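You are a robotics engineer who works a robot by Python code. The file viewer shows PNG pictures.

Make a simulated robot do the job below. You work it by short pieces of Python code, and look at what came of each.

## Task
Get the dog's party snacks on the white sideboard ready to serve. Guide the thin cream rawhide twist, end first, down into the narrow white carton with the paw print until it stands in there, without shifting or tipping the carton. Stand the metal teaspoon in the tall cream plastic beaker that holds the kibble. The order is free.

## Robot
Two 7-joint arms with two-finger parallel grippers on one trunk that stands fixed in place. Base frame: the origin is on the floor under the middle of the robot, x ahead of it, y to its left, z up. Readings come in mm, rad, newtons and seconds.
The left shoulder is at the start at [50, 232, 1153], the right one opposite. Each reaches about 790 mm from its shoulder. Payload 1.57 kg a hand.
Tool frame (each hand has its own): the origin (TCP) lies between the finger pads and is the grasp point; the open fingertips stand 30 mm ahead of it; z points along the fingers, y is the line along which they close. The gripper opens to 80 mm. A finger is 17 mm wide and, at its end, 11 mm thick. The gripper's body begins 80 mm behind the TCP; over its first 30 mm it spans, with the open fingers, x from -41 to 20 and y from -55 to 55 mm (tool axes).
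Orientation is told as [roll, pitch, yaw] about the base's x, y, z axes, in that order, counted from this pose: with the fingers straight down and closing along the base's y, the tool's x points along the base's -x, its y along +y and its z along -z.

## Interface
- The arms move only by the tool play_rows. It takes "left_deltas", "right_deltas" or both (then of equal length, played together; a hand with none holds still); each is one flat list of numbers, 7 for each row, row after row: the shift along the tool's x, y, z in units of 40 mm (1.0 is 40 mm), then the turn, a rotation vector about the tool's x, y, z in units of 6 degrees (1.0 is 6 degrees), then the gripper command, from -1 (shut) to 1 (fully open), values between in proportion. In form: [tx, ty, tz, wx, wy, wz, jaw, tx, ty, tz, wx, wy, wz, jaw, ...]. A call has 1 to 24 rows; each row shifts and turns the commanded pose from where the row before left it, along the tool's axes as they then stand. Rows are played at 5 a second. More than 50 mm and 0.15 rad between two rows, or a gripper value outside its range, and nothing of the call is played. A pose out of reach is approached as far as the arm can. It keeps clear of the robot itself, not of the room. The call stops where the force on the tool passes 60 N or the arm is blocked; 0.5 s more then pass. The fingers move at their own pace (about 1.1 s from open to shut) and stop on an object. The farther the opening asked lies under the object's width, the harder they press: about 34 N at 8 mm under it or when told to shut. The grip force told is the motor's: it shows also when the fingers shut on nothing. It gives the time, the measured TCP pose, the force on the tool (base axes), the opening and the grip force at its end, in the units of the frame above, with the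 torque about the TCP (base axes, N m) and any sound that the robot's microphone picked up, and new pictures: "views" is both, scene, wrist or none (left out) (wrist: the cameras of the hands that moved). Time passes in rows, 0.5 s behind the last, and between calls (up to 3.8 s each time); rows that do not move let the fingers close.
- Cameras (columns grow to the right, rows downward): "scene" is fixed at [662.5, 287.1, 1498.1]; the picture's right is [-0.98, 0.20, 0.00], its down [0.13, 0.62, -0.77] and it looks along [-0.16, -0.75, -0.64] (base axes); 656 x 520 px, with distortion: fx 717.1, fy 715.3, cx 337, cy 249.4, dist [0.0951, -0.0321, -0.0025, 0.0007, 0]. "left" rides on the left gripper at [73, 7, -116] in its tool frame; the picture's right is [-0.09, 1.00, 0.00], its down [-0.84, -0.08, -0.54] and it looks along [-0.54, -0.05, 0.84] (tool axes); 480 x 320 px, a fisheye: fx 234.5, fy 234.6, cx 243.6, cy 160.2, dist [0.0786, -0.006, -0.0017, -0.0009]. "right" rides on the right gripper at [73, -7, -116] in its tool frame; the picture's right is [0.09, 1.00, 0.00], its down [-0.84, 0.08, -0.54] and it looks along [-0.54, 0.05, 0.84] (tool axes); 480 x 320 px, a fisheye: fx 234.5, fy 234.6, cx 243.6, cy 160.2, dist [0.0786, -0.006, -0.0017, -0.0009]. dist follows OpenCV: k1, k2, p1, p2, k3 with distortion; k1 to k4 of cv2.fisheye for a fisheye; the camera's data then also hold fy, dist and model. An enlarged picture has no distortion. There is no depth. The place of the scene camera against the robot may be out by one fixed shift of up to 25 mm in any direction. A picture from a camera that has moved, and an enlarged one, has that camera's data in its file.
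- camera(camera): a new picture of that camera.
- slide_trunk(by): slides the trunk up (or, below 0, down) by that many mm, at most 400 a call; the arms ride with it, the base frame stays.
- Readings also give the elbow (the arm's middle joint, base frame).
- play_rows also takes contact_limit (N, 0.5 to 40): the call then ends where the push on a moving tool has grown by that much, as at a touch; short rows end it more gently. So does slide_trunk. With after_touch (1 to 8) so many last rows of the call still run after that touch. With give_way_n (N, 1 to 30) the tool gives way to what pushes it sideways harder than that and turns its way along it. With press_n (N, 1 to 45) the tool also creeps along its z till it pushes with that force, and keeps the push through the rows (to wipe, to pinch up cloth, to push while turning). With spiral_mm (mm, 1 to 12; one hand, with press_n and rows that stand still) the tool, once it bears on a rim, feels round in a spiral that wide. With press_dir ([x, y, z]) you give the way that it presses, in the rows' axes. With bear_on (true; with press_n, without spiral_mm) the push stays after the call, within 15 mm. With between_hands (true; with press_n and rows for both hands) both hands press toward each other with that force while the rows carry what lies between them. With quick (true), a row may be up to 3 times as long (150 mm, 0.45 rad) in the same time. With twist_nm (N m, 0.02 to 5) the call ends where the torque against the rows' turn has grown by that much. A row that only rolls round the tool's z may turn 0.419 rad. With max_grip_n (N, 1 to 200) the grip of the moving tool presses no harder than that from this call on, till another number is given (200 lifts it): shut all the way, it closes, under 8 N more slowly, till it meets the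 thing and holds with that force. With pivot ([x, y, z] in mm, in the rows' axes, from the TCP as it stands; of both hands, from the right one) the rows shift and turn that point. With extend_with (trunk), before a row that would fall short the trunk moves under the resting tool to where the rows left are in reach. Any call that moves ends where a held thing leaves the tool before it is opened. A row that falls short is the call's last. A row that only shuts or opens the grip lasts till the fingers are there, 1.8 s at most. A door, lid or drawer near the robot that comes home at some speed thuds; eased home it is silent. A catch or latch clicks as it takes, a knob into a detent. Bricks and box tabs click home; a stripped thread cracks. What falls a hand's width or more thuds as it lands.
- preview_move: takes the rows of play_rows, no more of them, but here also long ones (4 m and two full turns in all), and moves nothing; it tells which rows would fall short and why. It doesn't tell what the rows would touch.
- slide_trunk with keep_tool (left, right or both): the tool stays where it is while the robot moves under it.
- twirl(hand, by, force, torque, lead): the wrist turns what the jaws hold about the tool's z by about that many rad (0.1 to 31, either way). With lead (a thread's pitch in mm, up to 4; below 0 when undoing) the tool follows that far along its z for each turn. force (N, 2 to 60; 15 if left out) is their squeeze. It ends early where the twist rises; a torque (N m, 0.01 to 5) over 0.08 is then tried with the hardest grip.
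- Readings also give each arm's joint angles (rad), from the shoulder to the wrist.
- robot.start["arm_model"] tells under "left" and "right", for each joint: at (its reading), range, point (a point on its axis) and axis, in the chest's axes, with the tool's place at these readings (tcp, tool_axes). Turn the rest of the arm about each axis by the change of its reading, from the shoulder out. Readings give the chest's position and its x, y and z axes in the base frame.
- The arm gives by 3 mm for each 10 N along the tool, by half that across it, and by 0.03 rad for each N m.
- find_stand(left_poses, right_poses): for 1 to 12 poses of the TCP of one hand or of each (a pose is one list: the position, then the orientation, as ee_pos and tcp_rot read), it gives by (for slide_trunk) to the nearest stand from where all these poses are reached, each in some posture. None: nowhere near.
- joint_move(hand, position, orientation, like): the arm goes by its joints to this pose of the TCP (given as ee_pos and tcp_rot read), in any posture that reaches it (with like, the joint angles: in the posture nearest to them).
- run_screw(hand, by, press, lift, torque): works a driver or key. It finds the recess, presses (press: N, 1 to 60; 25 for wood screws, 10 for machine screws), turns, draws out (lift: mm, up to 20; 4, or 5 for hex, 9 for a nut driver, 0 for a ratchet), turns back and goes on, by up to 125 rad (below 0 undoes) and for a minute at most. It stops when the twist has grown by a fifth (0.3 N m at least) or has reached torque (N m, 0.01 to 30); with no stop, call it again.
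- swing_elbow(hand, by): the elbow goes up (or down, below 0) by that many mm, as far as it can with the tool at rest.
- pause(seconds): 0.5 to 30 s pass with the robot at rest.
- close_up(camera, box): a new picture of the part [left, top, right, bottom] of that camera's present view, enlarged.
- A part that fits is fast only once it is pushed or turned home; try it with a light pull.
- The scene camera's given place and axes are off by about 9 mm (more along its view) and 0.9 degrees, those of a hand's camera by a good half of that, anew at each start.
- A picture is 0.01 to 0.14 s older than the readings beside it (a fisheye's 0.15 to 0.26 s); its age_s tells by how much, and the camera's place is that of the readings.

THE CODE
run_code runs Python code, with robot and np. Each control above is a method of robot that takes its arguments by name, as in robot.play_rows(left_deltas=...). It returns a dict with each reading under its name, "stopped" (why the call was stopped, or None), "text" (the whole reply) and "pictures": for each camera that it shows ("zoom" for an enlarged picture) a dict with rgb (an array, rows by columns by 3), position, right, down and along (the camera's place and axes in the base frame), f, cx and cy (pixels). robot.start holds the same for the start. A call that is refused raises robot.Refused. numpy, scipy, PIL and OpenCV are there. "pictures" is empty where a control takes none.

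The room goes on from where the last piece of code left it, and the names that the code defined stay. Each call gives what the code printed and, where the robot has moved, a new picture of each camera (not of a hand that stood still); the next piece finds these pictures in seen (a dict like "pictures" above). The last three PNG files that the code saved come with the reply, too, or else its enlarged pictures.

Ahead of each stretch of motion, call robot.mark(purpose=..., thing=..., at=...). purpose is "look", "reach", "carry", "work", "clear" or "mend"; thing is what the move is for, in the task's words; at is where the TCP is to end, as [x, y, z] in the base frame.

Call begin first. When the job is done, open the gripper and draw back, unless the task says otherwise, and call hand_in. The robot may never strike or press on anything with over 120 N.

Request:
begin()

```text
The code runs in /workdir/runs/start0.
time: 0.0
left_ee_pos: [408.5, -30.6, 1084.2]
left_tcp_rot: [-0.001, 0.0, 0.0]
left_force: [0.0, -0.8, 0.6]
left_moment: [0.02, 0.0, -0.03]
left_grip_width: 80.1
left_gripper_force: 0.1
left_joint angles: [1.861, 0.087, -1.459, 1.407, -1.304, 1.747, -1.782]
left_elbow: [332.0, 235.6, 1241.8]
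right_ee_pos: [302.9, -365.3, 1125.4]
right_tcp_rot: [0.0, 0.001, 0.0]
right_force: [-0.4, -0.6, 0.0]
right_moment: [-0.01, 0.01, 0.0]
right_grip_width: 79.9
right_gripper_force: 0.0
right_joint angles: [0.091, 1.972, 0.339, 2.035, -1.011, 1.747, -2.576]
right_elbow: [56.5, -501.2, 1274.1]
trunk travel left (down, up): [-321.0, 122.0]
chest position: [0.6, 0.9, 1153.6]
chest axes: [[1.0, 0.0, 0.0], [0.0, 1.0, 0.0], [0.0, 0.0, 1.0]]
at 0 s; pictures: scene, right, left
```

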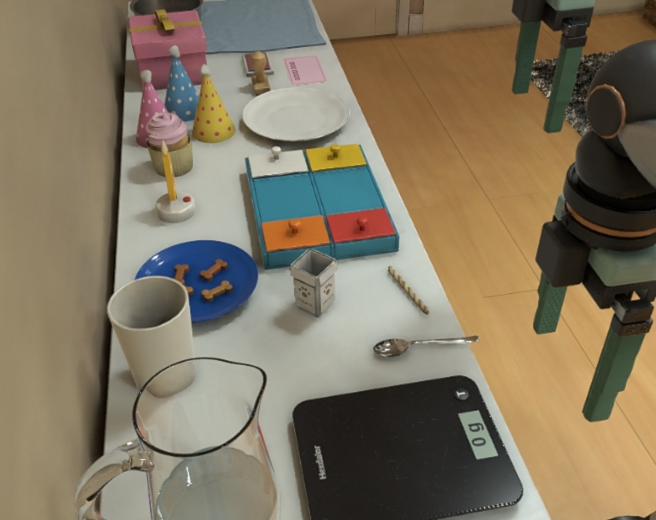

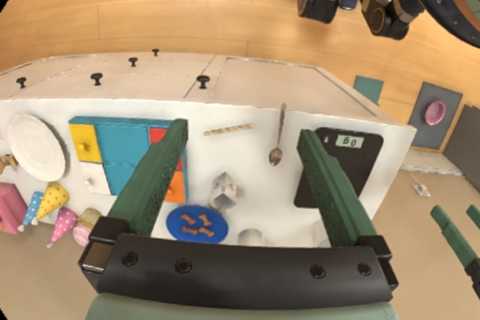

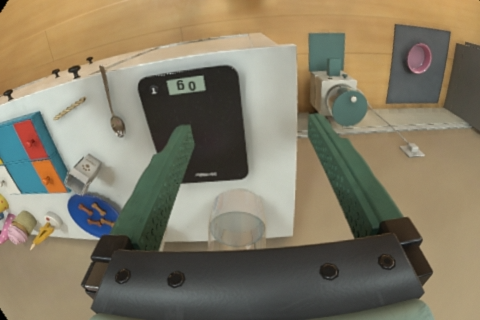

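```python
import json
s=robot.start
print(s.keys())
for k,v in s['pictures'].items():
    print(k,{a:(b if a!='rgb' else b.shape) for a,b in v.items()})
print(s['arm_model'])
from PIL import Image
r=robot.close_up(camera='scene',box=[260,220,500,400])
print(r['text'])
print({a:(b if a!='rgb' else b.shape) for a,b in r['pictures']['zoom'].items()})
```

```text
dict_keys(['stopped', 'text', 'time', 'left_ee_pos', 'left_tcp_rot', 'left_force', 'left_moment', 'left_grip_width', 'left_gripper_force', 'left_joint angles', 'left_elbow', 'right_ee_pos', 'right_tcp_rot', 'right_force', 'right_moment', 'right_grip_width', 'right_gripper_force', 'right_joint angles', 'right_elbow', 'trunk travel left (down, up)', 'chest position', 'chest axes', 'pictures', 'arm_model'])
scene {'position': array([ 662.5,  287.1, 1498.1]), 'right': array([-0.9792,  0.2029,  0.    ]), 'down': array([ 0.1294,  0.6244, -0.7703]), 'along': array([-0.1563, -0.7543, -0.6377]), 'f': 717.1, 'cx': 337.0, 'cy': 249.4, 'fy': 715.3, 'dist': array([ 0.0951, -0.0321, -0.0025,  0.0007,  0.    ]), 'model': 'radial', 'age_s': 0.036, 'rgb': (520, 656, 3)}
right {'position': array([ 229.1, -372.7, 1242.3]), 'right': array([-0.0923,  0.9958,  0.002 ]), 'down': array([0.8371, 0.0766, 0.5417]), 'along': array([ 0.5392,  0.0517, -0.8406]), 'f': 234.5, 'cx': 243.6, 'cy': 160.2, 'fy': 234.6, 'dist': array([ 0.0786, -0.006 , -0.0017, -0.0009]), 'model': 'fisheye', 'age_s': 0.17, 'rgb': (320, 480, 3)}
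left {'position': array([ 334.2,  -24.5, 1199.2]), 'right': array([9.300e-02, 9.957e-01, 6.000e-04]), 'down': array([ 0.8371, -0.0785,  0.5415]), 'along': array([ 0.5392, -0.0499, -0.8407]), 'f': 234.5, 'cx': 243.6, 'cy': 160.2, 'fy': 234.6, 'dist': array([ 0.0786, -0.006 , -0.0017, -0.0009]), 'model': 'fisheye', 'age_s': 0.209, 'rgb': (320, 480, 3)}
{'left': {'at': [1.86122, 0.08796, -1.45927, 1.40761, -1.30359, 1.74795, -1.78163], 'range': [[-1.15192, 2.96706], [-0.40143, 2.56563], [-2.56563, 2.56563], [0.03491, 2.51327], [-2.86234, 2.86234], [-2.00713, 2.00713], [-3.00197, 3.00197]], 'point': [[50.0, 167.7, 0.0], [50.0, 232.1, 0.0], [134.3, 239.8, 25.2], [332.1, 238.2, 86.6], [369.6, 155.3, 107.9], [409.5, -31.2, 142.0], [409.5, -31.2, 87.0]], 'axis': [[0.0, -1.0, 0.0], [-0.2863, 0.0, 0.9581], [-0.9544, -0.0878, -0.2852], [0.2939, -0.1108, -0.9494], [-0.2062, 0.9625, -0.1762], [0.9778, 0.2095, 0.0001], [-0.0001, 0.0, 1.0]], 'slides': [False, False, False, False, False, False, False], 'tcp': [409.6, -31.2, -68.0], 'tool_axes': [[-1.0, -0.0001, -0.0001], [-0.0001, 1.0, 0.0], [0.0001, 0.0, -1.0]]}, 'right': {'at': [0.09093, 1.97275, 0.33912, 2.03418, -1.01037, 1.74655, -2.57663], 'range': [[-1.15192, 2.96706], [-0.40143, 2.56563], [-2.56563, 2.56563], [0.03491, 2.51327], [-2.86234, 2.86234], [-2.00713, 2.00713], [-3.00197, 3.00197]], 'point': [[50.0, -167.7, 0.0], [50.0, -232.1, 0.0], [46.9, -313.4, 34.4], [57.8, -500.5, 122.5], [141.1, -467.7, 149.0], [302.1, -365.4, 182.9], [302.1, -365.4, 127.9]], 'axis': [[0.0, -1.0, 0.0], [-0.9959, 0.0, -0.0909], [-0.0356, -0.9203, 0.3896], [-0.4101, 0.3689, 0.8341], [0.8311, 0.5278, 0.1752], [-0.5362, 0.8441, 0.0003], [0.0002, 0.0005, -1.0]], 'slides': [False, False, False, False, False, False, False], 'tcp': [302.2, -365.3, -27.1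], 'tool_axes': [[-1.0, -0.001, -0.0002], [-0.001, 1.0, 0.0005], [0.0002, 0.0005, -1.0]]}}
2.74 times; it has an f, cx and cy of its own
{'position': array([ 662.5,  287.1, 1498.1]), 'right': array([-0.9792,  0.2029,  0.    ]), 'down': array([ 0.1294,  0.6244, -0.7703]), 'along': array([-0.1563, -0.7543, -0.6377]), 'f': 1968.1, 'cx': 211.0, 'cy': 94.1, 'age_s': 0.036, 'rgb': (521, 656, 3)}
at 0 s; pictures: 002_zoom.png
```

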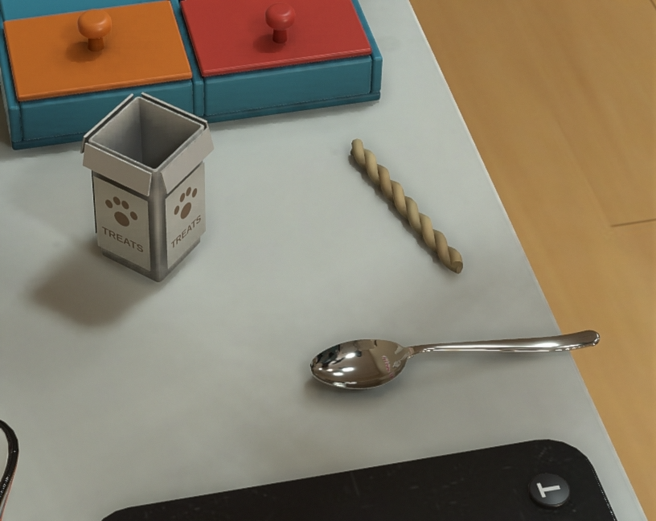

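```python
Z={}
Z['s1']=r['pictures']['zoom']
def zoom(cam,box,name):
    r=robot.close_up(camera=cam,box=box); Z[name]=r['pictures']['zoom']
    print(name,r['text'].split('\n')[0],{a:(b if a!='rgb' else b.shape) for a,b in Z[name].items()})
    Image.fromarray(Z[name]['rgb']).save(name+'.png')
zoom('right',[185,90,315,220],'r1')
zoom('left',[30,50,160,210],'l1')
zoom('scene',[80,250,280,420],'s2')
```

```text
r1 3.53 times; it has an f, cx and cy of its own {'position': array([ 229.1, -372.7, 1242.3]), 'right': array([-0.0923,  0.9958,  0.002 ]), 'down': array([0.8371, 0.0766, 0.5417]), 'along': array([ 0.5392,  0.0517, -0.8406]), 'f': 827.8, 'cx': 215.2, 'cy': 259.8, 'age_s': 0.17, 'rgb': (480, 480, 3)}
l1 2.19 times; it has an f, cx and cy of its own {'position': array([ 334.2,  -24.5, 1199.2]), 'right': array([9.300e-02, 9.957e-01, 6.000e-04]), 'down': array([ 0.8371, -0.0785,  0.5415]), 'along': array([ 0.5392, -0.0499, -0.8407]), 'f': 513.7, 'cx': 662.2, 'cy': 337.2, 'age_s': 0.209, 'rgb': (480, 480, 3)}
s2 3.07 times; it has an f, cx and cy of its own {'position': array([ 662.5,  287.1, 1498.1]), 'right': array([-0.9792,  0.2029,  0.    ]), 'down': array([ 0.1294,  0.6244, -0.7703]), 'along': array([-0.1563, -0.7543, -0.6377]), 'f': 2200.9, 'cx': 805.3, 'cy': -1.9, 'age_s': 0.036, 'rgb': (521, 656, 3)}
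at 0 s; pictures: r1.png, l1.png, s2.png
```

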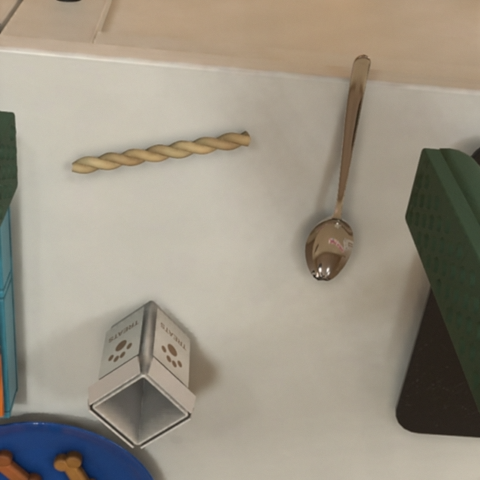

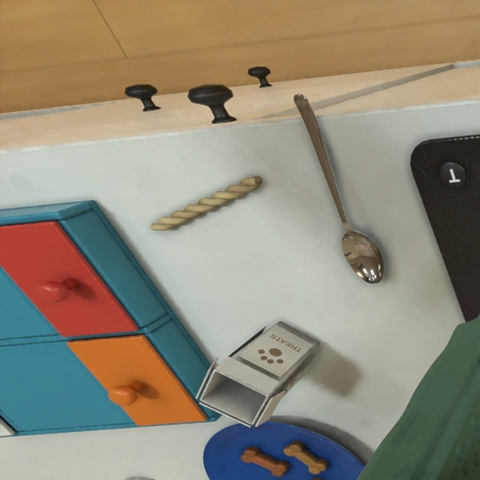

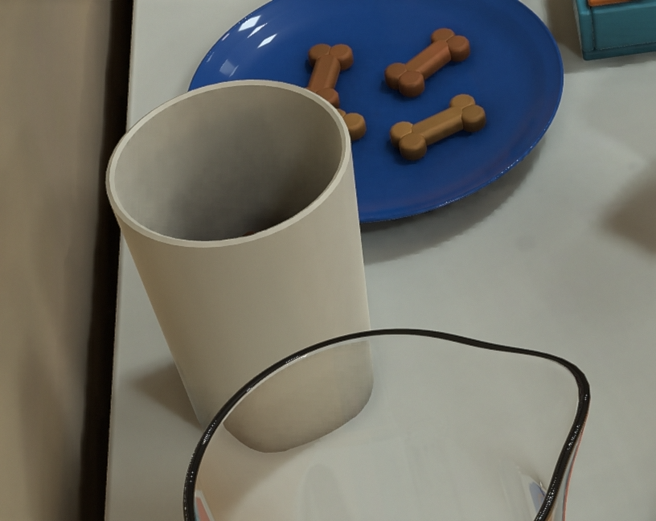

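```python
import cv2
def ray(p,uv):
    u,v=uv
    if p.get('model')=='fisheye':
        K=np.array([[p['f'],0,p['cx']],[0,p['fy'],p['cy']],[0,0,1]])
        x,y=cv2.fisheye.undistortPoints(np.array([[[u,v]]],float),K,np.array(p['dist'],float)).ravel()
    elif p.get('model')=='radial':
        K=np.array([[p['f'],0,p['cx']],[0,p['fy'],p['cy']],[0,0,1]])
        x,y=cv2.undistortPoints(np.array([[[u,v]]],float),K,np.array(p['dist'],float)).ravel()
    else:
        x=(u-p['cx'])/p['f'];y=(v-p['cy'])/p['f']
    d=p['right']*x+p['down']*y+p['along']
    return np.array(p['position'],float),d/np.linalg.norm(d)
def proj(p,X):
    X=np.atleast_2d(X)-p['position']
    c=np.stack([X@p['right'],X@p['down'],X@p['along']],1)
    if p.get('model') in('fisheye','radial'):
        K=np.array([[p['f'],0,p['cx']],[0,p['fy'],p['cy']],[0,0,1]])
        if p['model']=='fisheye':
            return cv2.fisheye.projectPoints(c[None],np.zeros(3),np.zeros(3),K,np.array(p['dist'],float))[0].reshape(-1,2)
        return cv2.projectPoints(c,np.zeros(3),np.zeros(3),K,np.array(p['dist'],float))[0].reshape(-1,2)
    return np.stack([c[:,0]/c[:,2]*p['f']+p['cx'],c[:,1]/c[:,2]*p['f']+p['cy']],1)
def tri(obs):
    A=np.zeros((3,3));b=np.zeros(3);R=[]
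    for n,uv in obs:
        o,d=ray(Z[n] if isinstance(n,str) else n,uv);M=np.eye(3)-np.outer(d,d);A+=M;b+=M@o;R.append((o,M))
    X=np.linalg.solve(A,b)
    return X,[round(float(np.linalg.norm(M@(X-o))),1) for o,M in R]
def onz(n,uv,z):
    o,d=ray(Z[n] if isinstance(n,str) else n,uv);return o+d*(z-o[2])/d[2]
np.set_printoptions(precision=3,suppress=True,linewidth=150)
P={'twA':[('s1',(357,144)),('r1',(74,167)),('l1',(153,227))],
'twB':[('s1',(458,268)),('r1',(249,138)),('l1',(261,180))],
'sph':[('s1',(599,338)),('r1',(363,56)),('l1',(299,95))],
'spb':[('s1',(311,367)),('r1',(322,280)),('l1',(376,282))],
'spn':[('s1',(413,350)),('r1',(338,214)),('l1',(347,226))],
'c_near':[('s1',(207,122)),('r1',(143,374)),('l1',(268,396))],
'c_left':[('s1',(155,170)),('r1',(190,415)),('l1',(252,426))],
'c_far':[('s1',(85,138)),('r1',(138,447)),('l1',(198,401))],
'c_right':[('s1',(138,94)),('r1',(90,406)),('l1',(214,370))],
'c_nearbot':[('s1',(202,240)),('r1',(152,301)),('l1',(318,343))],
}
for k,o in P.items():
    print(k,tri(o),tri(o[1:]))
```

```text
twA (array([ 437.762, -429.287,  833.819]), [10.0, 0.8, 10.6]) (array([ 442.918, -431.524,  818.824]), [2.5, 2.5])
twB (array([ 412.834, -334.536,  830.826]), [11.1, 2.0, 12.6]) (array([ 417.941, -334.233,  813.243]), [3.2, 3.2])
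sph (array([ 362.065, -280.717,  829.241]), [10.0, 3.0, 12.0]) (array([ 365.34 , -278.921,  812.401]), [3.5, 3.5])
spb (array([ 497.633, -280.96 ,  836.877]), [11.9, 2.5, 13.5]) (array([ 506.16 , -279.007,  818.056]), [3.3, 3.3])
spn (array([ 450.252, -280.605,  839.706]), [10.7, 1.9, 12.1]) (array([ 455.552, -278.412,  823.989]), [3.5, 3.5])
c_near (array([ 537.736, -372.438,  900.002]), [22.3, 14.8, 31.0]) (array([ 576.95 , -386.158,  851.307]), [7.3, 7.3])
c_left (array([ 556.793, -355.175,  910.451]), [4.6, 10.1, 11.0]) (array([ 563.606, -356.718,  902.642]), [9.7, 9.7])
c_far (array([ 567.957, -391.838,  904.051]), [12.8, 9.9, 18.3]) (array([ 547.753, -381.61 ,  918.989]), [9.3, 9.3])
c_right (array([ 549.037, -411.446,  890.682]), [17.5, 7.9, 23.5]) (array([ 556.436, -410.824,  874.074]), [14.2, 14.2])
c_nearbot (array([ 538.37 , -372.531,  827.976]), [19.9, 13.4, 28.7]) (array([ 574.295, -385.401,  774.908]), [6.2, 6.2])
at 0 s; pictures: none, as the robot has not moved
```

```python
zoom('scene',[480,30,610,140],'sfR')
zoom('scene',[500,270,656,430],'sfL')
zoom('right',[150,90,340,230],'rf')
```

```text
sfR 4.78 times; it has an f, cx and cy of its own {'position': array([ 662.5,  287.1, 1498.1]), 'right': array([-0.979,  0.203,  0.   ]), 'down': array([ 0.129,  0.624, -0.77 ]), 'along': array([-0.156, -0.754, -0.638]), 'f': 3424.7, 'cx': -650.1, 'cy': 1035.0, 'age_s': 0.036, 'rgb': (521, 656, 3)}
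sfL 3.28 times; it has an f, cx and cy of its own {'position': array([ 662.5,  287.1, 1498.1]), 'right': array([-0.979,  0.203,  0.   ]), 'down': array([ 0.129,  0.624, -0.77 ]), 'along': array([-0.156, -0.754, -0.638]), 'f': 2350.5, 'cx': -450.4, 'cy': -67.6, 'age_s': 0.036, 'rgb': (521, 656, 3)}
rf 2.36 times; it has an f, cx and cy of its own {'position': array([ 229.1, -372.7, 1242.3]), 'right': array([-0.092,  0.996,  0.002]), 'down': array([0.837, 0.077, 0.542]), 'along': array([ 0.539,  0.052, -0.841]), 'f': 553.9, 'cx': 235.9, 'cy': 240.4, 'age_s': 0.17, 'rgb': (480, 480, 3)}
at 0 s; pictures: sfR.png, sfL.png, rf.png
```

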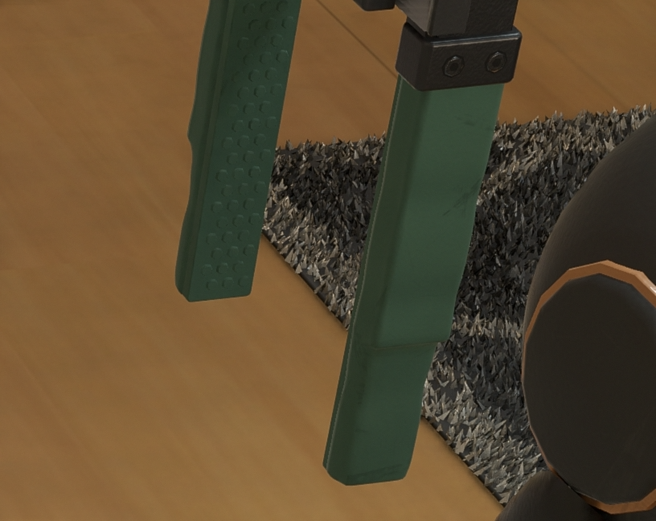

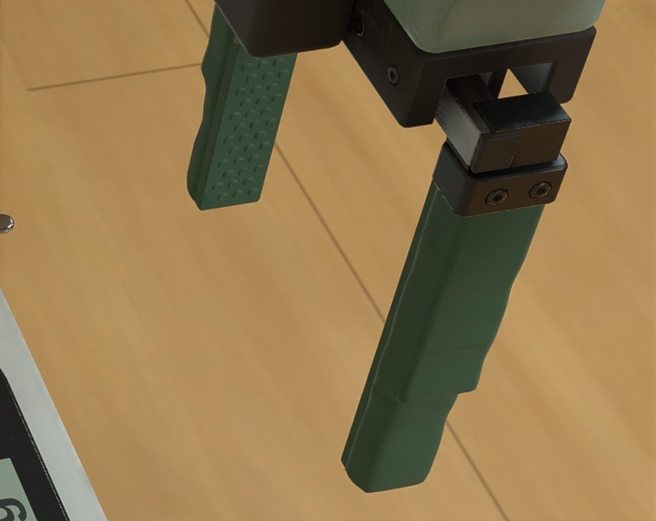

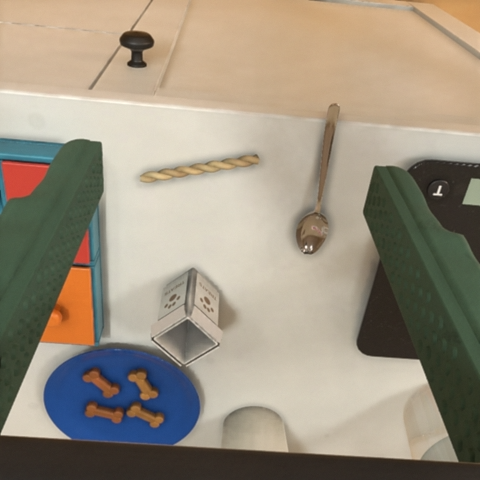

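```python
zoom('scene',[265,240,375,328],'sc')
zoom('right',[195,160,255,220],'rc')
zoom('left',[53,143,113,203],'lc')
```

```text
sc 5.91 times; it has an f, cx and cy of its own {'position': array([ 662.5,  287.1, 1498.1]), 'right': array([-0.979,  0.203,  0.   ]), 'down': array([ 0.129,  0.624, -0.77 ]), 'along': array([-0.156, -0.754, -0.638]), 'f': 4238.6, 'cx': 428.4, 'cy': 55.4, 'age_s': 0.036, 'rgb': (521, 656, 3)}
rc 7.64 times; it has an f, cx and cy of its own {'position': array([ 229.1, -372.7, 1242.3]), 'right': array([-0.092,  0.996,  0.002]), 'down': array([0.837, 0.077, 0.542]), 'along': array([ 0.539,  0.052, -0.841]), 'f': 1790.6, 'cx': 386.1, 'cy': 5.8, 'age_s': 0.17, 'rgb': (480, 480, 3)}
lc 5.24 times; it has an f, cx and cy of its own {'position': array([ 334.2,  -24.5, 1199.2]), 'right': array([0.093, 0.996, 0.001]), 'down': array([ 0.837, -0.079,  0.541]), 'along': array([ 0.539, -0.05 , -0.841]), 'f': 1229.5, 'cx': 1224.7, 'cy': 156.9, 'age_s': 0.209, 'rgb': (480, 480, 3)}
at 0 s; pictures: sc.png, rc.png, lc.png
```

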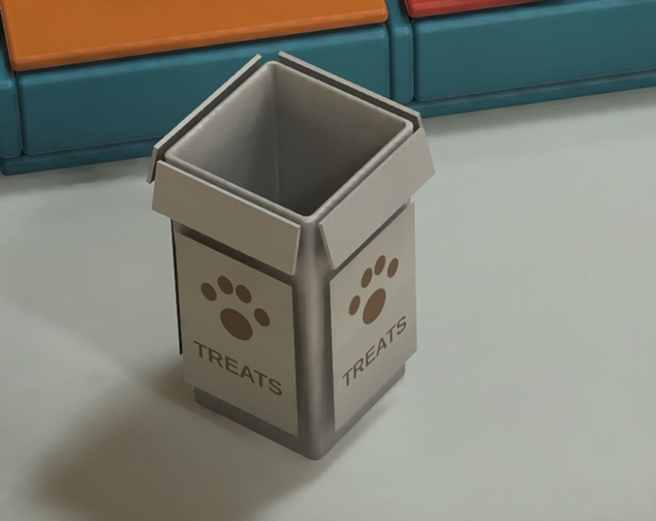

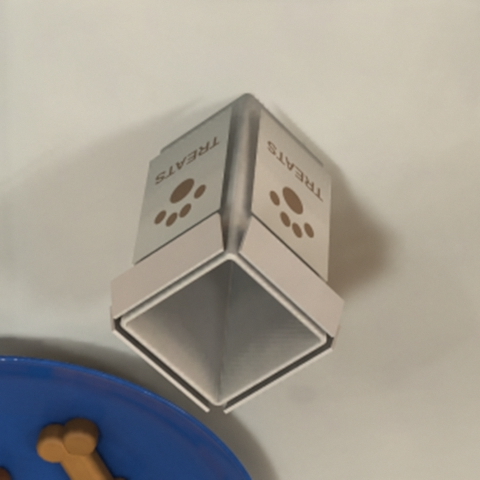

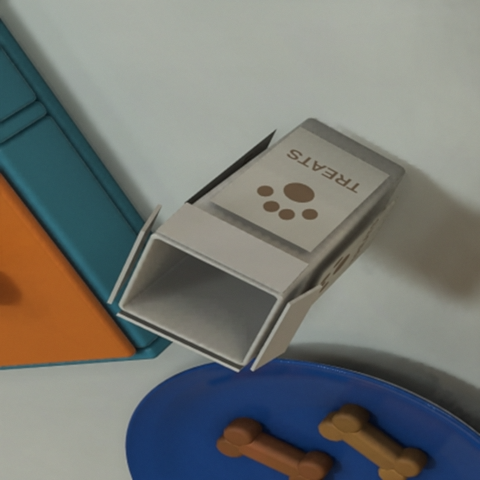

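```python
zoom('left',[130,50,350,200],'lf')
zoom('scene',[280,360,540,520],'ssc')
zoom('right',[60,100,200,220],'rp')
```

```text
lf 1.93 times; it has an f, cx and cy of its own {'position': array([ 334.2,  -24.5, 1199.2]), 'right': array([0.093, 0.996, 0.001]), 'down': array([ 0.837, -0.079,  0.541]), 'along': array([ 0.539, -0.05 , -0.841]), 'f': 452.7, 'cx': 248.6, 'cy': 319.2, 'age_s': 0.209, 'rgb': (480, 480, 3)}
ssc 2.54 times; it has an f, cx and cy of its own {'position': array([ 662.5,  287.1, 1498.1]), 'right': array([-0.979,  0.203,  0.   ]), 'down': array([ 0.129,  0.624, -0.77 ]), 'along': array([-0.156, -0.754, -0.638]), 'f': 1823.1, 'cx': 144.5, 'cy': -169.2, 'age_s': 0.036, 'rgb': (521, 656, 3)}
rp 2.67 times; it has an f, cx and cy of its own {'position': array([ 229.1, -372.7, 1242.3]), 'right': array([-0.092,  0.996,  0.002]), 'down': array([0.837, 0.077, 0.542]), 'along': array([ 0.539,  0.052, -0.841]), 'f': 625.6, 'cx': 597.0, 'cy': 240.4, 'age_s': 0.17, 'rgb': (480, 480, 3)}
at 0 s; pictures: lf.png, ssc.png, rp.png
```

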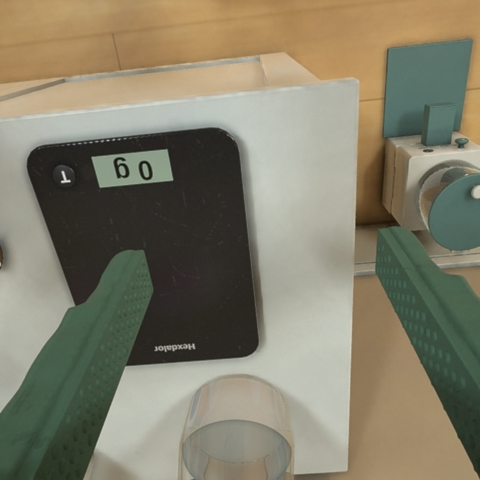

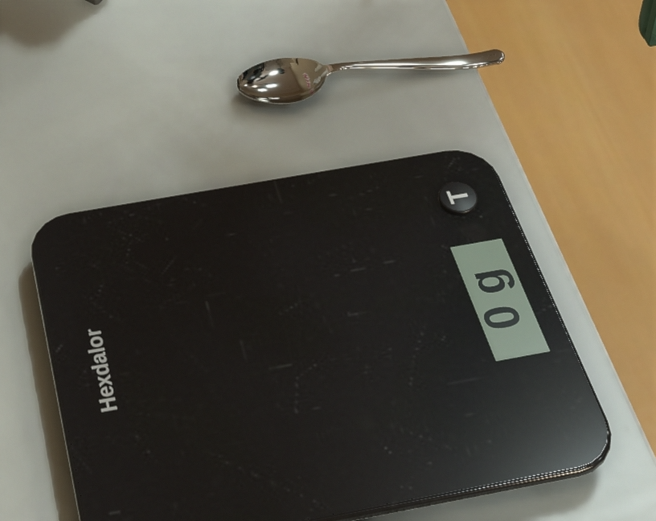

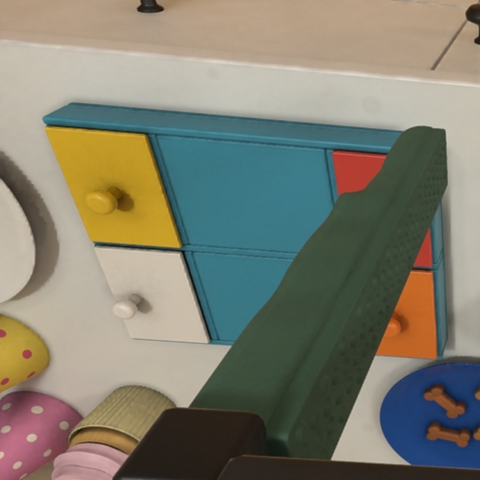

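```python
zoom('scene',[150,130,410,330],'sp')
zoom('right',[280,110,430,240],'rs')
zoom('left',[0,100,130,260],'lp')
```

```text
sp 2.53 times; it has an f, cx and cy of its own {'position': array([ 662.5,  287.1, 1498.1]), 'right': array([-0.979,  0.203,  0.   ]), 'down': array([ 0.129,  0.624, -0.77 ]), 'along': array([-0.156, -0.754, -0.638]), 'f': 1817.7, 'cx': 471.2, 'cy': 309.0, 'age_s': 0.036, 'rgb': (521, 656, 3)}
rs 2.45 times; it has an f, cx and cy of its own {'position': array([ 229.1, -372.7, 1242.3]), 'right': array([-0.092,  0.996,  0.002]), 'down': array([0.837, 0.077, 0.542]), 'along': array([ 0.539,  0.052, -0.841]), 'f': 574.2, 'cx': -89.9, 'cy': 192.7, 'age_s': 0.17, 'rgb': (480, 480, 3)}
lp 1.91 times; it has an f, cx and cy of its own {'position': array([ 334.2,  -24.5, 1199.2]), 'right': array([0.093, 0.996, 0.001]), 'down': array([ 0.837, -0.079,  0.541]), 'along': array([ 0.539, -0.05 , -0.841]), 'f': 446.8, 'cx': 710.7, 'cy': 177.7, 'age_s': 0.209, 'rgb': (480, 480, 3)}
at 0 s; pictures: sp.png, rs.png, lp.png
```

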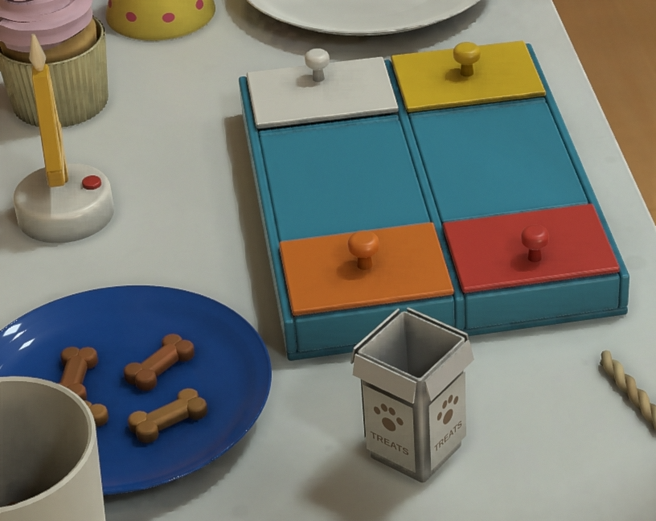

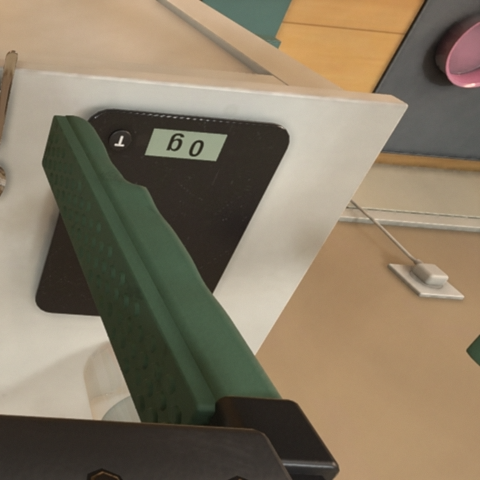

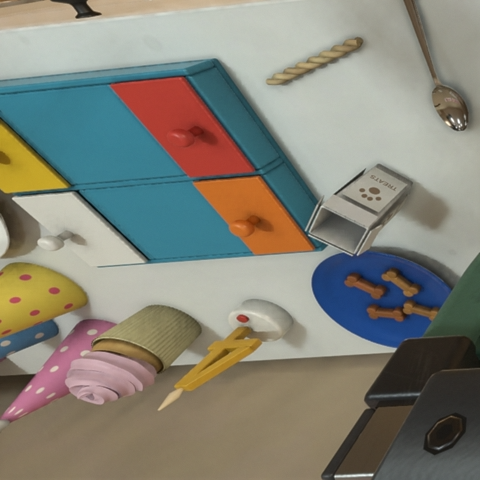

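```python
from scipy.spatial.transform import Rotation as Ro
from scipy.optimize import least_squares
R0=np.diag([-1.,1,-1])
def Rt(rpy): return Ro.from_euler('xyz',rpy).as_matrix()@R0
def rpy(R): return Ro.from_matrix(R@R0).as_euler('xyz')
def pose(r,h): return np.array(r[h+'_ee_pos'],float),Rt(r[h+'_tcp_rot'])
for n in Z:
    Z[n]['cam']={'s':'scene','r':'right','l':'left'}[n[0]]
    if n[0]!='s': Z[n]['tool']=pose(s,Z[n]['cam'])
CAL={'scene':np.zeros(6),'right':np.zeros(6),'left':np.zeros(6)}
def corr(p,cal=None):
    if isinstance(p,str): p=Z[p]
    c=(cal or CAL)[p['cam']]
    M=np.stack([p['right'],p['down'],p['along']],1)
    q=dict(p); q['position']=p['position']+M@c[:3]
    M2=M@Ro.from_rotvec(c[3:]).as_matrix()
    q['right'],q['down'],q['along']=M2.T
    return q
P={'twA':[('s1',(357,143)),('r1',(73,167)),('l1',(153,227))],
'twB':[('s1',(458,268)),('r1',(249,138)),('l1',(260,180))],
'sph':[('s1',(600,338)),('r1',(363,55)),('l1',(299,95))],
'spb':[('s1',(310,367)),('r1',(322,281)),('l1',(376,282))],
'spn':[('s1',(413,350)),('r1',(338,216)),('l1',(348,228))],
'c_near':[('sc',(412,126)),('rc',(230,255)),('lc',(153,236))],
'c_py':[('sc',(310,221)),('rc',(327,338)),('lc',(280,297))],
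'c_far':[('sc',(165,155)),('rc',(219,404)),('lc',(243,366))],
'c_my':[('sc',(272,61)),('rc',(122,320)),('lc',(120,308))],
'c_nb':[('sc',(404,375)),('rc',(247,94)),('lc',(310,118))],
'c_pyb':[('sc',(316,460)),('lc',(405,169))],
'paw':[('sc',(374,306)),('rc',(292,200)),('lc',(298,193))],
'T':[('ssc',(458,196)),('rs',(121,141)),('lf',(64,176))],
'd1':[('ssc',(502,238)),('rs',(154,128)),('lf',(92,157))],
'd2':[('ssc',(549,351)),('rs',(227,135)),('lf',(170,149))],
'd3':[('ssc',(496,361)),('rs',(216,161)),('lf',(173,180))],
'd4':[('ssc',(450,247)),('rs',(145,155)),('lf',(99,187))],
'kw':[('sp',(317,58)),('rp',(123,309)),('lp',(48,243))],
'ky':[('sp',(466,53)),('rp',(100,201))],
'ko':[('sp',(364,243)),('rf',(50,316)),('lp',(240,228))],
'kr':[('sp',(535,237)),('lp',(180,138))],
'y1':[('sp',(524,41)),('rp',(46,128))],
'y2':[('sp',(407,110)),('rp',(179,247)),('lp',(69,187))],
'w1':[('sp',(256,126)),('rp',(207,343)),('lp',(145,262))],
'o1':[('sp',(291,314)),('rp',(436,358)),('lp',(314,250))],
'corner':[('rs',(408,105)),('lf',(359,81))],
}
# fingertip anchors: (pic,uv,hand,(sx,sy)) inner tip corners
FA=[('sfR',(189,301),'right',(-1,-1)),('sfR',(250,295),'right',(1,-1)),('sfR',(324,464),'right',(-1,1)),
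('sfL',(201,209),'left',(-1,-1)),('sfL',(260,201),'left',(1,-1)),('sfL',(342,460),'left',(-1,1)),
('rf',(101,142),'right',(1,-1)),('rf',(103,190),'right',(-1,-1)),('rf',(375,166),'right',(1,1)),('rf',(364,212),'right',(-1,1)),
('lf',(144,250),'left',(1,-1)),('lf',(153,289),'left',(-1,-1)),('lf',(378,230),'left',(1,1)),('lf',(376,271),'left',(-1,1))]
FA=[(n,uv,pose(s,h),sg,40.) for n,uv,h,sg in FA]
def BA(verbose=True):
    global CAL,X
    keys=list(P)
    x0=np.concatenate([CAL['scene'],CAL['right'],CAL['left'],[7]]+[tri([(corr(n),uv) for n,uv in P[k]])[0] for k in keys])
    def res(x,det=False):
        cal={'scene':x[:6],'right':x[6:12],'left':x[12:18]}; out=[];D={}
        C={}
        def e(n,uv,Xp,sig):
            if n not in C: C[n]=corr(n,cal)
            q=C[n]; dist=np.linalg.norm(Xp-q['position'])
            o,d=ray(q,uv); v=(Xp-o); w=v-d*(v@d)
            return w/(sig+dist*0.0006),np.linalg.norm(w)
        for i,k in enumerate(keys):
            for n,uv in P[k]:
                a,b=e(n,uv,x[19+3*i:22+3*i],0.2); out+=list(a); D.setdefault(k,[]).append(round(float(b),1))
        for n,uv,(p,R),sg,hw in FA:
            a,b=e(n,uv,p+R@np.array([sg[0]*x[18],sg[1]*hw,30]),0.3 if n[0]!='s' else 0.7); out+=list(a); D.setdefault('F',[]).append(round(float(b),1))
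        out+=list(x[:3]/15)+list(x[3:6]/0.012)+list(x[6:9]/4)+list(x[9:12]/0.007)+list(x[12:15]/4)+list(x[15:18]/0.007)
        return D if det else np.array(out)
    o=least_squares(res,x0,loss='soft_l1',x_scale='jac'); x=o.x
    CAL={'scene':x[:6],'right':x[6:12],'left':x[12:18]}; X={k:x[19+3*i:22+3*i] for i,k in enumerate(keys)}
    D=res(x,True)
    print(CAL,x[18],D['F'])
    if verbose:
        for k in keys: print(k,X[k].round(1),D[k])
BA()
```

```text
{'scene': array([  5.935,   9.825, -22.268,  -0.008,  -0.013,  -0.002]), 'right': array([-1.345,  1.452, -2.929,  0.   ,  0.008, -0.005]), 'left': array([-3.127,  5.006,  3.503,  0.002, -0.004, -0.003])} 7.797053703416589 [1.4, 1.2, 1.3, 1.0, 0.3, 1.0, 0.3, 0.2, 0.4, 0.6, 0.2, 0.3, 0.1, 0.2]
twA [ 444.3 -430.3  824.5] [0.6, 0.1, 0.2]
twB [ 418.3 -333.3  821.3] [0.6, 0.1, 0.3]
sph [ 366.2 -278.9  819. ] [1.7, 0.1, 0.5]
spb [ 504.8 -277.9  827.6] [1.6, 0.6, 1.3]
spn [ 456.8 -277.4  831.6] [0.1, 0.4, 0.3]
c_near [ 534.5 -381.3  892.7] [0.3, 0.1, 0.1]
c_py [ 561.4 -354.3  892.6] [0.5, 0.3, 0.1]
c_far [ 588.7 -381.7  892.5] [0.6, 0.4, 0.1]
c_my [ 560.9 -408.7  892.2] [0.6, 0.6, 0.5]
c_nb [ 537.2 -381.2  817.4] [0.7, 0.3, 0.2]
c_pyb [ 561.7 -357.3  817.1] [0.3, 0.1]
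paw [ 546.2 -366.   854.2] [0.1, 0.0, 0.0]
T [ 423.5 -183.   839.5] [0.3, 0.2, 0.2]
d1 [ 411.6 -158.5  836.1] [0.8, 0.2, 0.3]
d2 [411.7 -97.9 836. ] [0.9, 0.5, 0.8]
d3 [435.1 -98.6 836.9] [0.5, 0.3, 0.3]
d4 [ 435.2 -158.7  837.1] [0.6, 0.3, 0.4]
kw [ 569.7 -704.9  866.5] [0.5, 0.2, 0.4]
ky [ 473.4 -692.3  865.5] [0.2, 0.1]
ko [ 568.7 -504.5  865.7] [0.5, 0.6, 0.4]
kr [ 472.4 -489.6  867. ] [0.1, 0.0]
y1 [ 428.  -721.4  851.5] [0.0, 0.0]
y2 [ 519.3 -659.7  848.7] [0.6, 0.3, 0.3]
w1 [ 616.  -661.2  849. ] [0.5, 0.3, 0.4]
o1 [ 615.8 -471.4  848.6] [0.3, 0.1, 0.2]
corner [379.8  49.3 818.1] [0.6, 0.3]
at 0 s; pictures: none, as the robot has not moved
```

```python
_z=zoom
def zoom(cam,box,name,st=None):
    r=robot.close_up(camera=cam,box=box); Z[name]=r['pictures']['zoom']; Z[name]['cam']=cam
    Image.fromarray(Z[name]['rgb']).save(name+'.png')
zoom('scene',[368,305,483,390],'ssp')
zoom('right',[245,98,315,170],'rsp')
zoom('scene',[360,250,460,330],'stw')
rim=[(107,180),(125,135),(175,99),(250,80),(310,92),(345,125),(351,155),(330,196),(280,229),(200,247),(140,235),(115,208)]
for z in (930,940,950,960,970):
    pts=np.array([onz(corr('s2'),uv,z) for uv in rim])
    o=least_squares(lambda c:np.hypot(*(pts[:,:2]-c[:2]).T)-c[2],[700,-250,40]); print(z,o.x,np.abs(o.fun).max())
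bot=[('s2',(270,452)),('s2',(372,392)),('s2',(235,440)),('s2',(335,432)),('rf',(255,405)),('rf',(226,418)),('rf',(283,420))]
pts=np.array([onz(corr(n),uv,817) for n,uv in bot]);print(pts)
o=least_squares(lambda c:np.hypot(*(pts[:,:2]-c[:2]).T)-c[2],[700,-250,40]); print(o.x,o.fun)
print('edge',[onz(corr('s1'),uv,817) for uv in [(410,0),(560,327),(648,518)]])
print('back',[onz(corr('s2'),uv,817) for uv in [(133,0),(119,270),(107,518)]])
```

```text
930 [ 763.529 -310.856   44.601] 0.8950614532504702
940 [ 761.752 -300.032   43.825] 0.8794879084000087
950 [ 759.976 -289.208   43.049] 0.8639143660976742
960 [ 758.2   -278.384   42.273] 0.8483408253335298
970 [ 756.424 -267.56    41.497] 0.8327672937223625
[[ 767.26  -263.831  817.   ]
 [ 726.799 -286.307  817.   ]
 [ 780.717 -272.542  817.   ]
 [ 742.005 -268.775  817.   ]
 [ 722.903 -299.617  817.   ]
 [ 748.09  -330.464  817.   ]
 [ 745.353 -264.084  817.   ]]
[-429211.176  270650.114  508202.372] [  6.071 -16.179  22.1   -12.661 -12.378  25.376 -12.329]
edge [array([ 381.21 , -551.962,  817.   ]), array([ 379.963, -290.425,  817.   ]), array([ 379.254, -175.782,  817.   ])]
back [array([ 830.31 , -556.521,  817.   ]), array([ 829.393, -374.71 ,  817.   ]), array([ 828.414, -244.22 ,  817.   ])]
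at 0 s; pictures: ssp.png, rsp.png, stw.png
```

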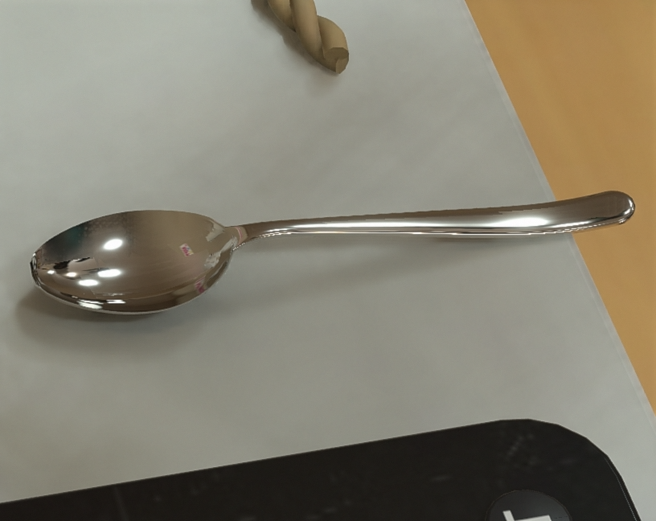

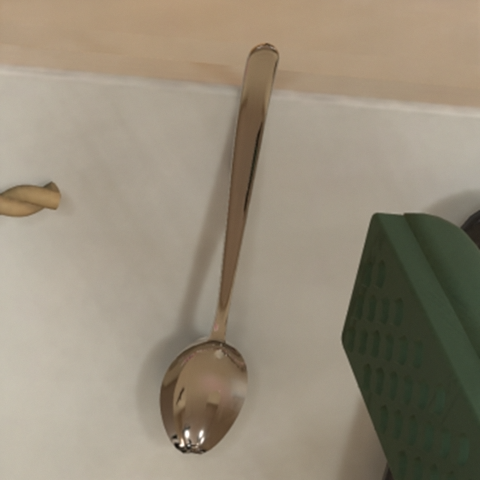

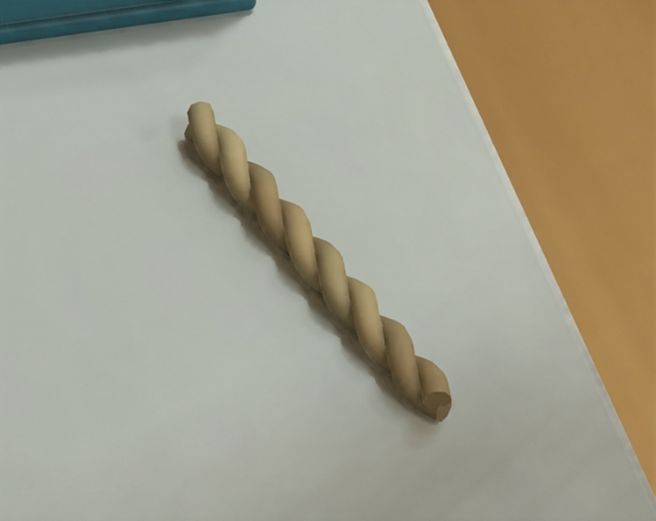

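```python
o=least_squares(lambda c:np.hypot(*(pts[:,:2]-c[:2]).T)-c[2],[760,-300,36]); print(o.x,o.fun)
# spoon centreline on plane y=-278.3
def ony(n,uv,y):
    o,d=ray(corr(n),uv); return o+d*(y-o[1])/d[1]
print(tri([(corr('ssp'),(635,207)),(corr('rsp'),(266,43))]))
print(tri([(corr('ssp'),(243,234)),(corr('rsp'),(218,335))]))
print(tri([(corr('ssp'),(31,268)),(corr('rsp'),(189,453))]))
for uv in [(635,207),(600,209),(560,215),(520,219),(480,221),(440,222),(400,223),(350,225),(300,227),(243,234),(31,268)]:
    print(ony('ssp',uv,-278.2))
for a,b,z in [((249,57),(279,60),820),((241,100),(270,104),821),((233,160),(258,163),826),((226,230),(243,232),830),((160,390),(247,392),828)]:
    A_,B_=onz(corr('rsp'),a,z),onz(corr('rsp'),b,z);print((A_+B_)/2,np.linalg.norm(A_-B_))
print('twist end',onz(corr('stw'),(436,406),821.5),onz(corr('stw'),(197,115),821.5))
print('dia',np.hypot(42,0)*np.linalg.norm(X['twB']-corr('stw')['position'])/Z['stw']['f'])
# jug rim
jr=[(183,490),(200,440),(260,380),(330,343),(400,331),(480,343),(560,358),(586,400),(560,480)]
for z in (980,1000,1020,1040):
    print(z,np.array([onz(corr('s2'),uv,z) for uv in jr])[:,:2].round().tolist())
print('jug base',[onz(corr('lf'),uv,817) for uv in [(240,375),(193,400),(287,405)]])
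```

```text
[ 758.106 -297.609   34.363] [ 0.633 -1.078 -0.605 -1.338  0.897 -0.016  1.506]
(array([ 365.157, -278.614,  819.244]), [0.6, 0.6])
(array([ 457.068, -277.835,  830.827]), [0.2, 0.2])
(array([ 504.439, -278.981,  828.688]), [0.1, 0.1])
[ 364.712 -278.2    819.254]
[ 373.115 -278.2    820.393]
[ 382.534 -278.2    820.441]
[ 391.997 -278.2    821.161]
[ 401.489 -278.2    822.547]
[ 410.966 -278.2    824.259]
[ 420.393 -278.2    825.962]
[ 432.087 -278.2    827.831]
[ 443.708 -278.2    829.688]
[ 456.775 -278.2    830.245]
[ 504.75  -278.2    829.703]
[ 370.064 -278.763  820.   ] 8.922672772899631
[ 383.099 -278.88   821.   ] 8.820799600981625
[ 400.021 -279.366  826.   ] 7.6567959197267905
[ 421.159 -279.291  830.   ] 5.297875133138475
[ 480.062 -278.192  828.   ] 28.596485093680695
twist end [ 418.324 -334.385  821.5  ] [ 444.211 -431.921  821.5  ]
dia 8.747083846318906
980 [[767.0, -118.0], [763.0, -136.0], [745.0, -156.0], [723.0, -167.0], [702.0, -168.0], [677.0, -158.0], [653.0, -147.0], [647.0, -129.0], [658.0, -100.0]]
1000 [[763.0, -102.0], [759.0, -119.0], [742.0, -138.0], [721.0, -149.0], [700.0, -150.0], [677.0, -140.0], [654.0, -129.0], [648.0, -112.0], [659.0, -85.0]]
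1020 [[759.0, -86.0], [755.0, -102.0], [739.0, -121.0], [719.0, -131.0], [699.0, -131.0], [676.0, -122.0], [654.0, -112.0], [648.0, -95.0], [659.0, -69.0]]
1040 [[755.0, -69.0], [751.0, -85.0], [735.0, -103.0], [716.0, -112.0], [697.0, -113.0], [675.0, -104.0], [654.0, -94.0], [649.0, -78.0], [659.0, -53.0]]
jug base [array([654.814, -68.467, 817.   ]), array([ 686.424, -125.257,  817.   ]), array([703.497, -19.597, 817.   ])]
at 0 s; pictures: none, as the robot has not moved
```

```python
from scipy.interpolate import PchipInterpolator, CubicSpline
def Rz(d): return Ro.from_euler('z',d,degrees=True).as_matrix()
def Ry(d): return Ro.from_euler('y',d,degrees=True).as_matrix()
def RYT(yaw,tilt): # tilt>0: fingers lean away from the camera side
    return Rz(yaw)@Ry(-tilt)@R0
def jaw(mm): return mm/40-1
def rows_from(p,R,seq):
    out=[]
    for q,Q,g in seq:
        out+=list(R.T@(q-p)/40)+list(Ro.from_matrix(R.T@Q).as_rotvec()/np.radians(6))+[float(np.clip(g,-1,1))]
        p,R=q,Q
    return [float(v) for v in out]
def stats(rows):
    a=np.array(rows).reshape(-1,7); return len(a),(np.linalg.norm(a[:,:3],axis=1)*40).max().round(1),(np.linalg.norm(a[:,3:6],axis=1)*np.radians(6)).max().round(3)
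def ease(n,k=0.3):
    t=(np.arange(n)+0.5)/n; v=np.minimum(1,np.minimum(t,1-t)/k); v=np.sin(v*np.pi/2); return np.cumsum(v)/v.sum()
def bez(ctrl,t):
    c=np.array(ctrl,float)
    while len(c)>1: c=c[:-1]*(1-t)+c[1:]*t
    return c[0]
def slerp(A,B,t): return A@Ro.from_rotvec(Ro.from_matrix(A.T@B).as_rotvec()*t).as_matrix()
p0,Rr0=pose(s,'right')
Rg=RYT(0,30); tip=np.array([373,-278.8,815.]); pg=tip-30*Rg[:,2]; print(Rg,pg)
seq=[(pg-50*Rg[:,2],Rg,0),(pg,Rg,0),(pg+[0,0,80],Rg,-1),(np.array([420,-320,1020.]),RYT(-60,0),-1),(np.array([560,-330,1100.]),RYT(-120,-35),-1),(np.array([735,-305,1110.]),RYT(-165,-62),-1),(np.array([735,-305,990.]),RYT(-165,-62),-1)]
r=robot.preview_move(right_deltas=rows_from(p0,Rr0,seq)); print(r['text'])
zoom('scene',[100,265,200,345],'sbk')
```

```text
[[-0.866  0.     0.5  ]
 [ 0.     1.     0.   ]
 [-0.5    0.    -0.866]] [ 358.    -278.8    840.981]
right hand would fall short: row 1, 3 (row 1: joint 4 at its end (1 is at the shoulder); short by 90.0 mm and 0.192 rad; another posture of the arm reaches the last pose; with extend_with the robot looks for a place from which the rows are in reach)
at 0 s; pictures: scene, sbk.png
```

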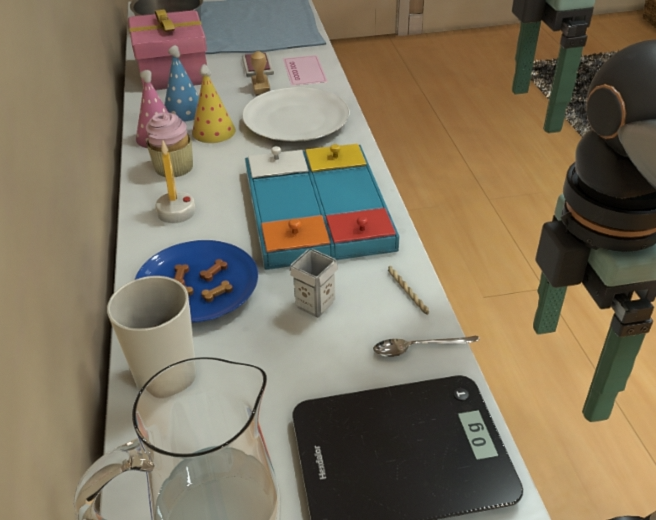

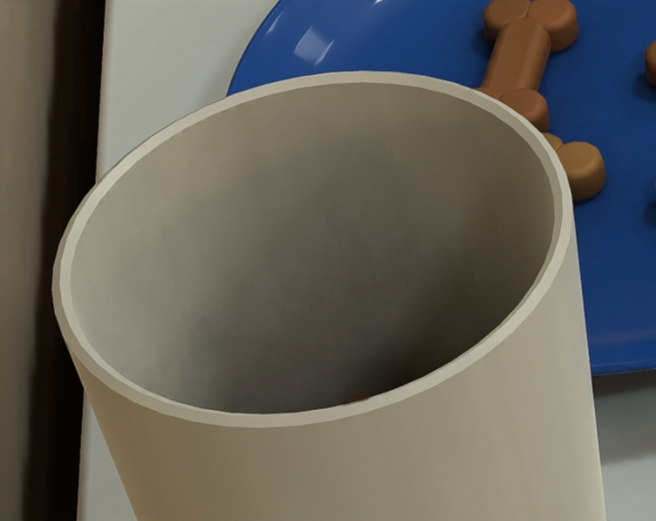

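```python
Rg=RYT(0,20); tip=np.array([371.5,-278.8,814.5]); pg=tip-30*Rg[:,2]; print(Rg,pg)
def tcp(tip,R): return np.array(tip,float)-30*R[:,2]
def W(t,y,a,g=-1): R=RYT(y,a); return (tcp(t,R),R,g)
seq=[(pg+[0,0,35],Rg,0),(pg,Rg,0),(pg+[5,0,50],Rg,-1),W([420,-300,940],-35,20),W([500,-320,1020],-80,0),W([620,-320,1090],-130,-45),W([760,-297,1105],-165,-70),W([760,-297,970],-165,-70),W([700,-310,1000],-165,-70),
 W([520,-340,980],-110,-10),W([421,-345,860],-75,20),W([421,-345,820],-75,20),W([421,-345,880],-75,20),W([500,-370,1000],-105,-30),W([561,-381,1000],-135,-70),W([561,-381,910],-135,-70),W([520,-420,940],-135,-70)]
r=robot.preview_move(right_deltas=rows_from(p0,Rr0,seq)); print(r['text']); print(r.keys())
```

```text
[[-0.94   0.     0.342]
 [ 0.     1.     0.   ]
 [-0.342  0.    -0.94 ]] [ 361.239 -278.8    842.691]
right hand would fall short: row 8, 16 (row 8: joint 1, 2 at its end (1 is at the shoulder); short by 54.0 mm and 0.0 rad; another posture of the arm reaches the last pose; with extend_with the robot looks for a place from which the rows are in reach)
dict_keys(['stopped', 'text', 'right hand would fall short', 'pictures'])
at 0 s; pictures: scene
```

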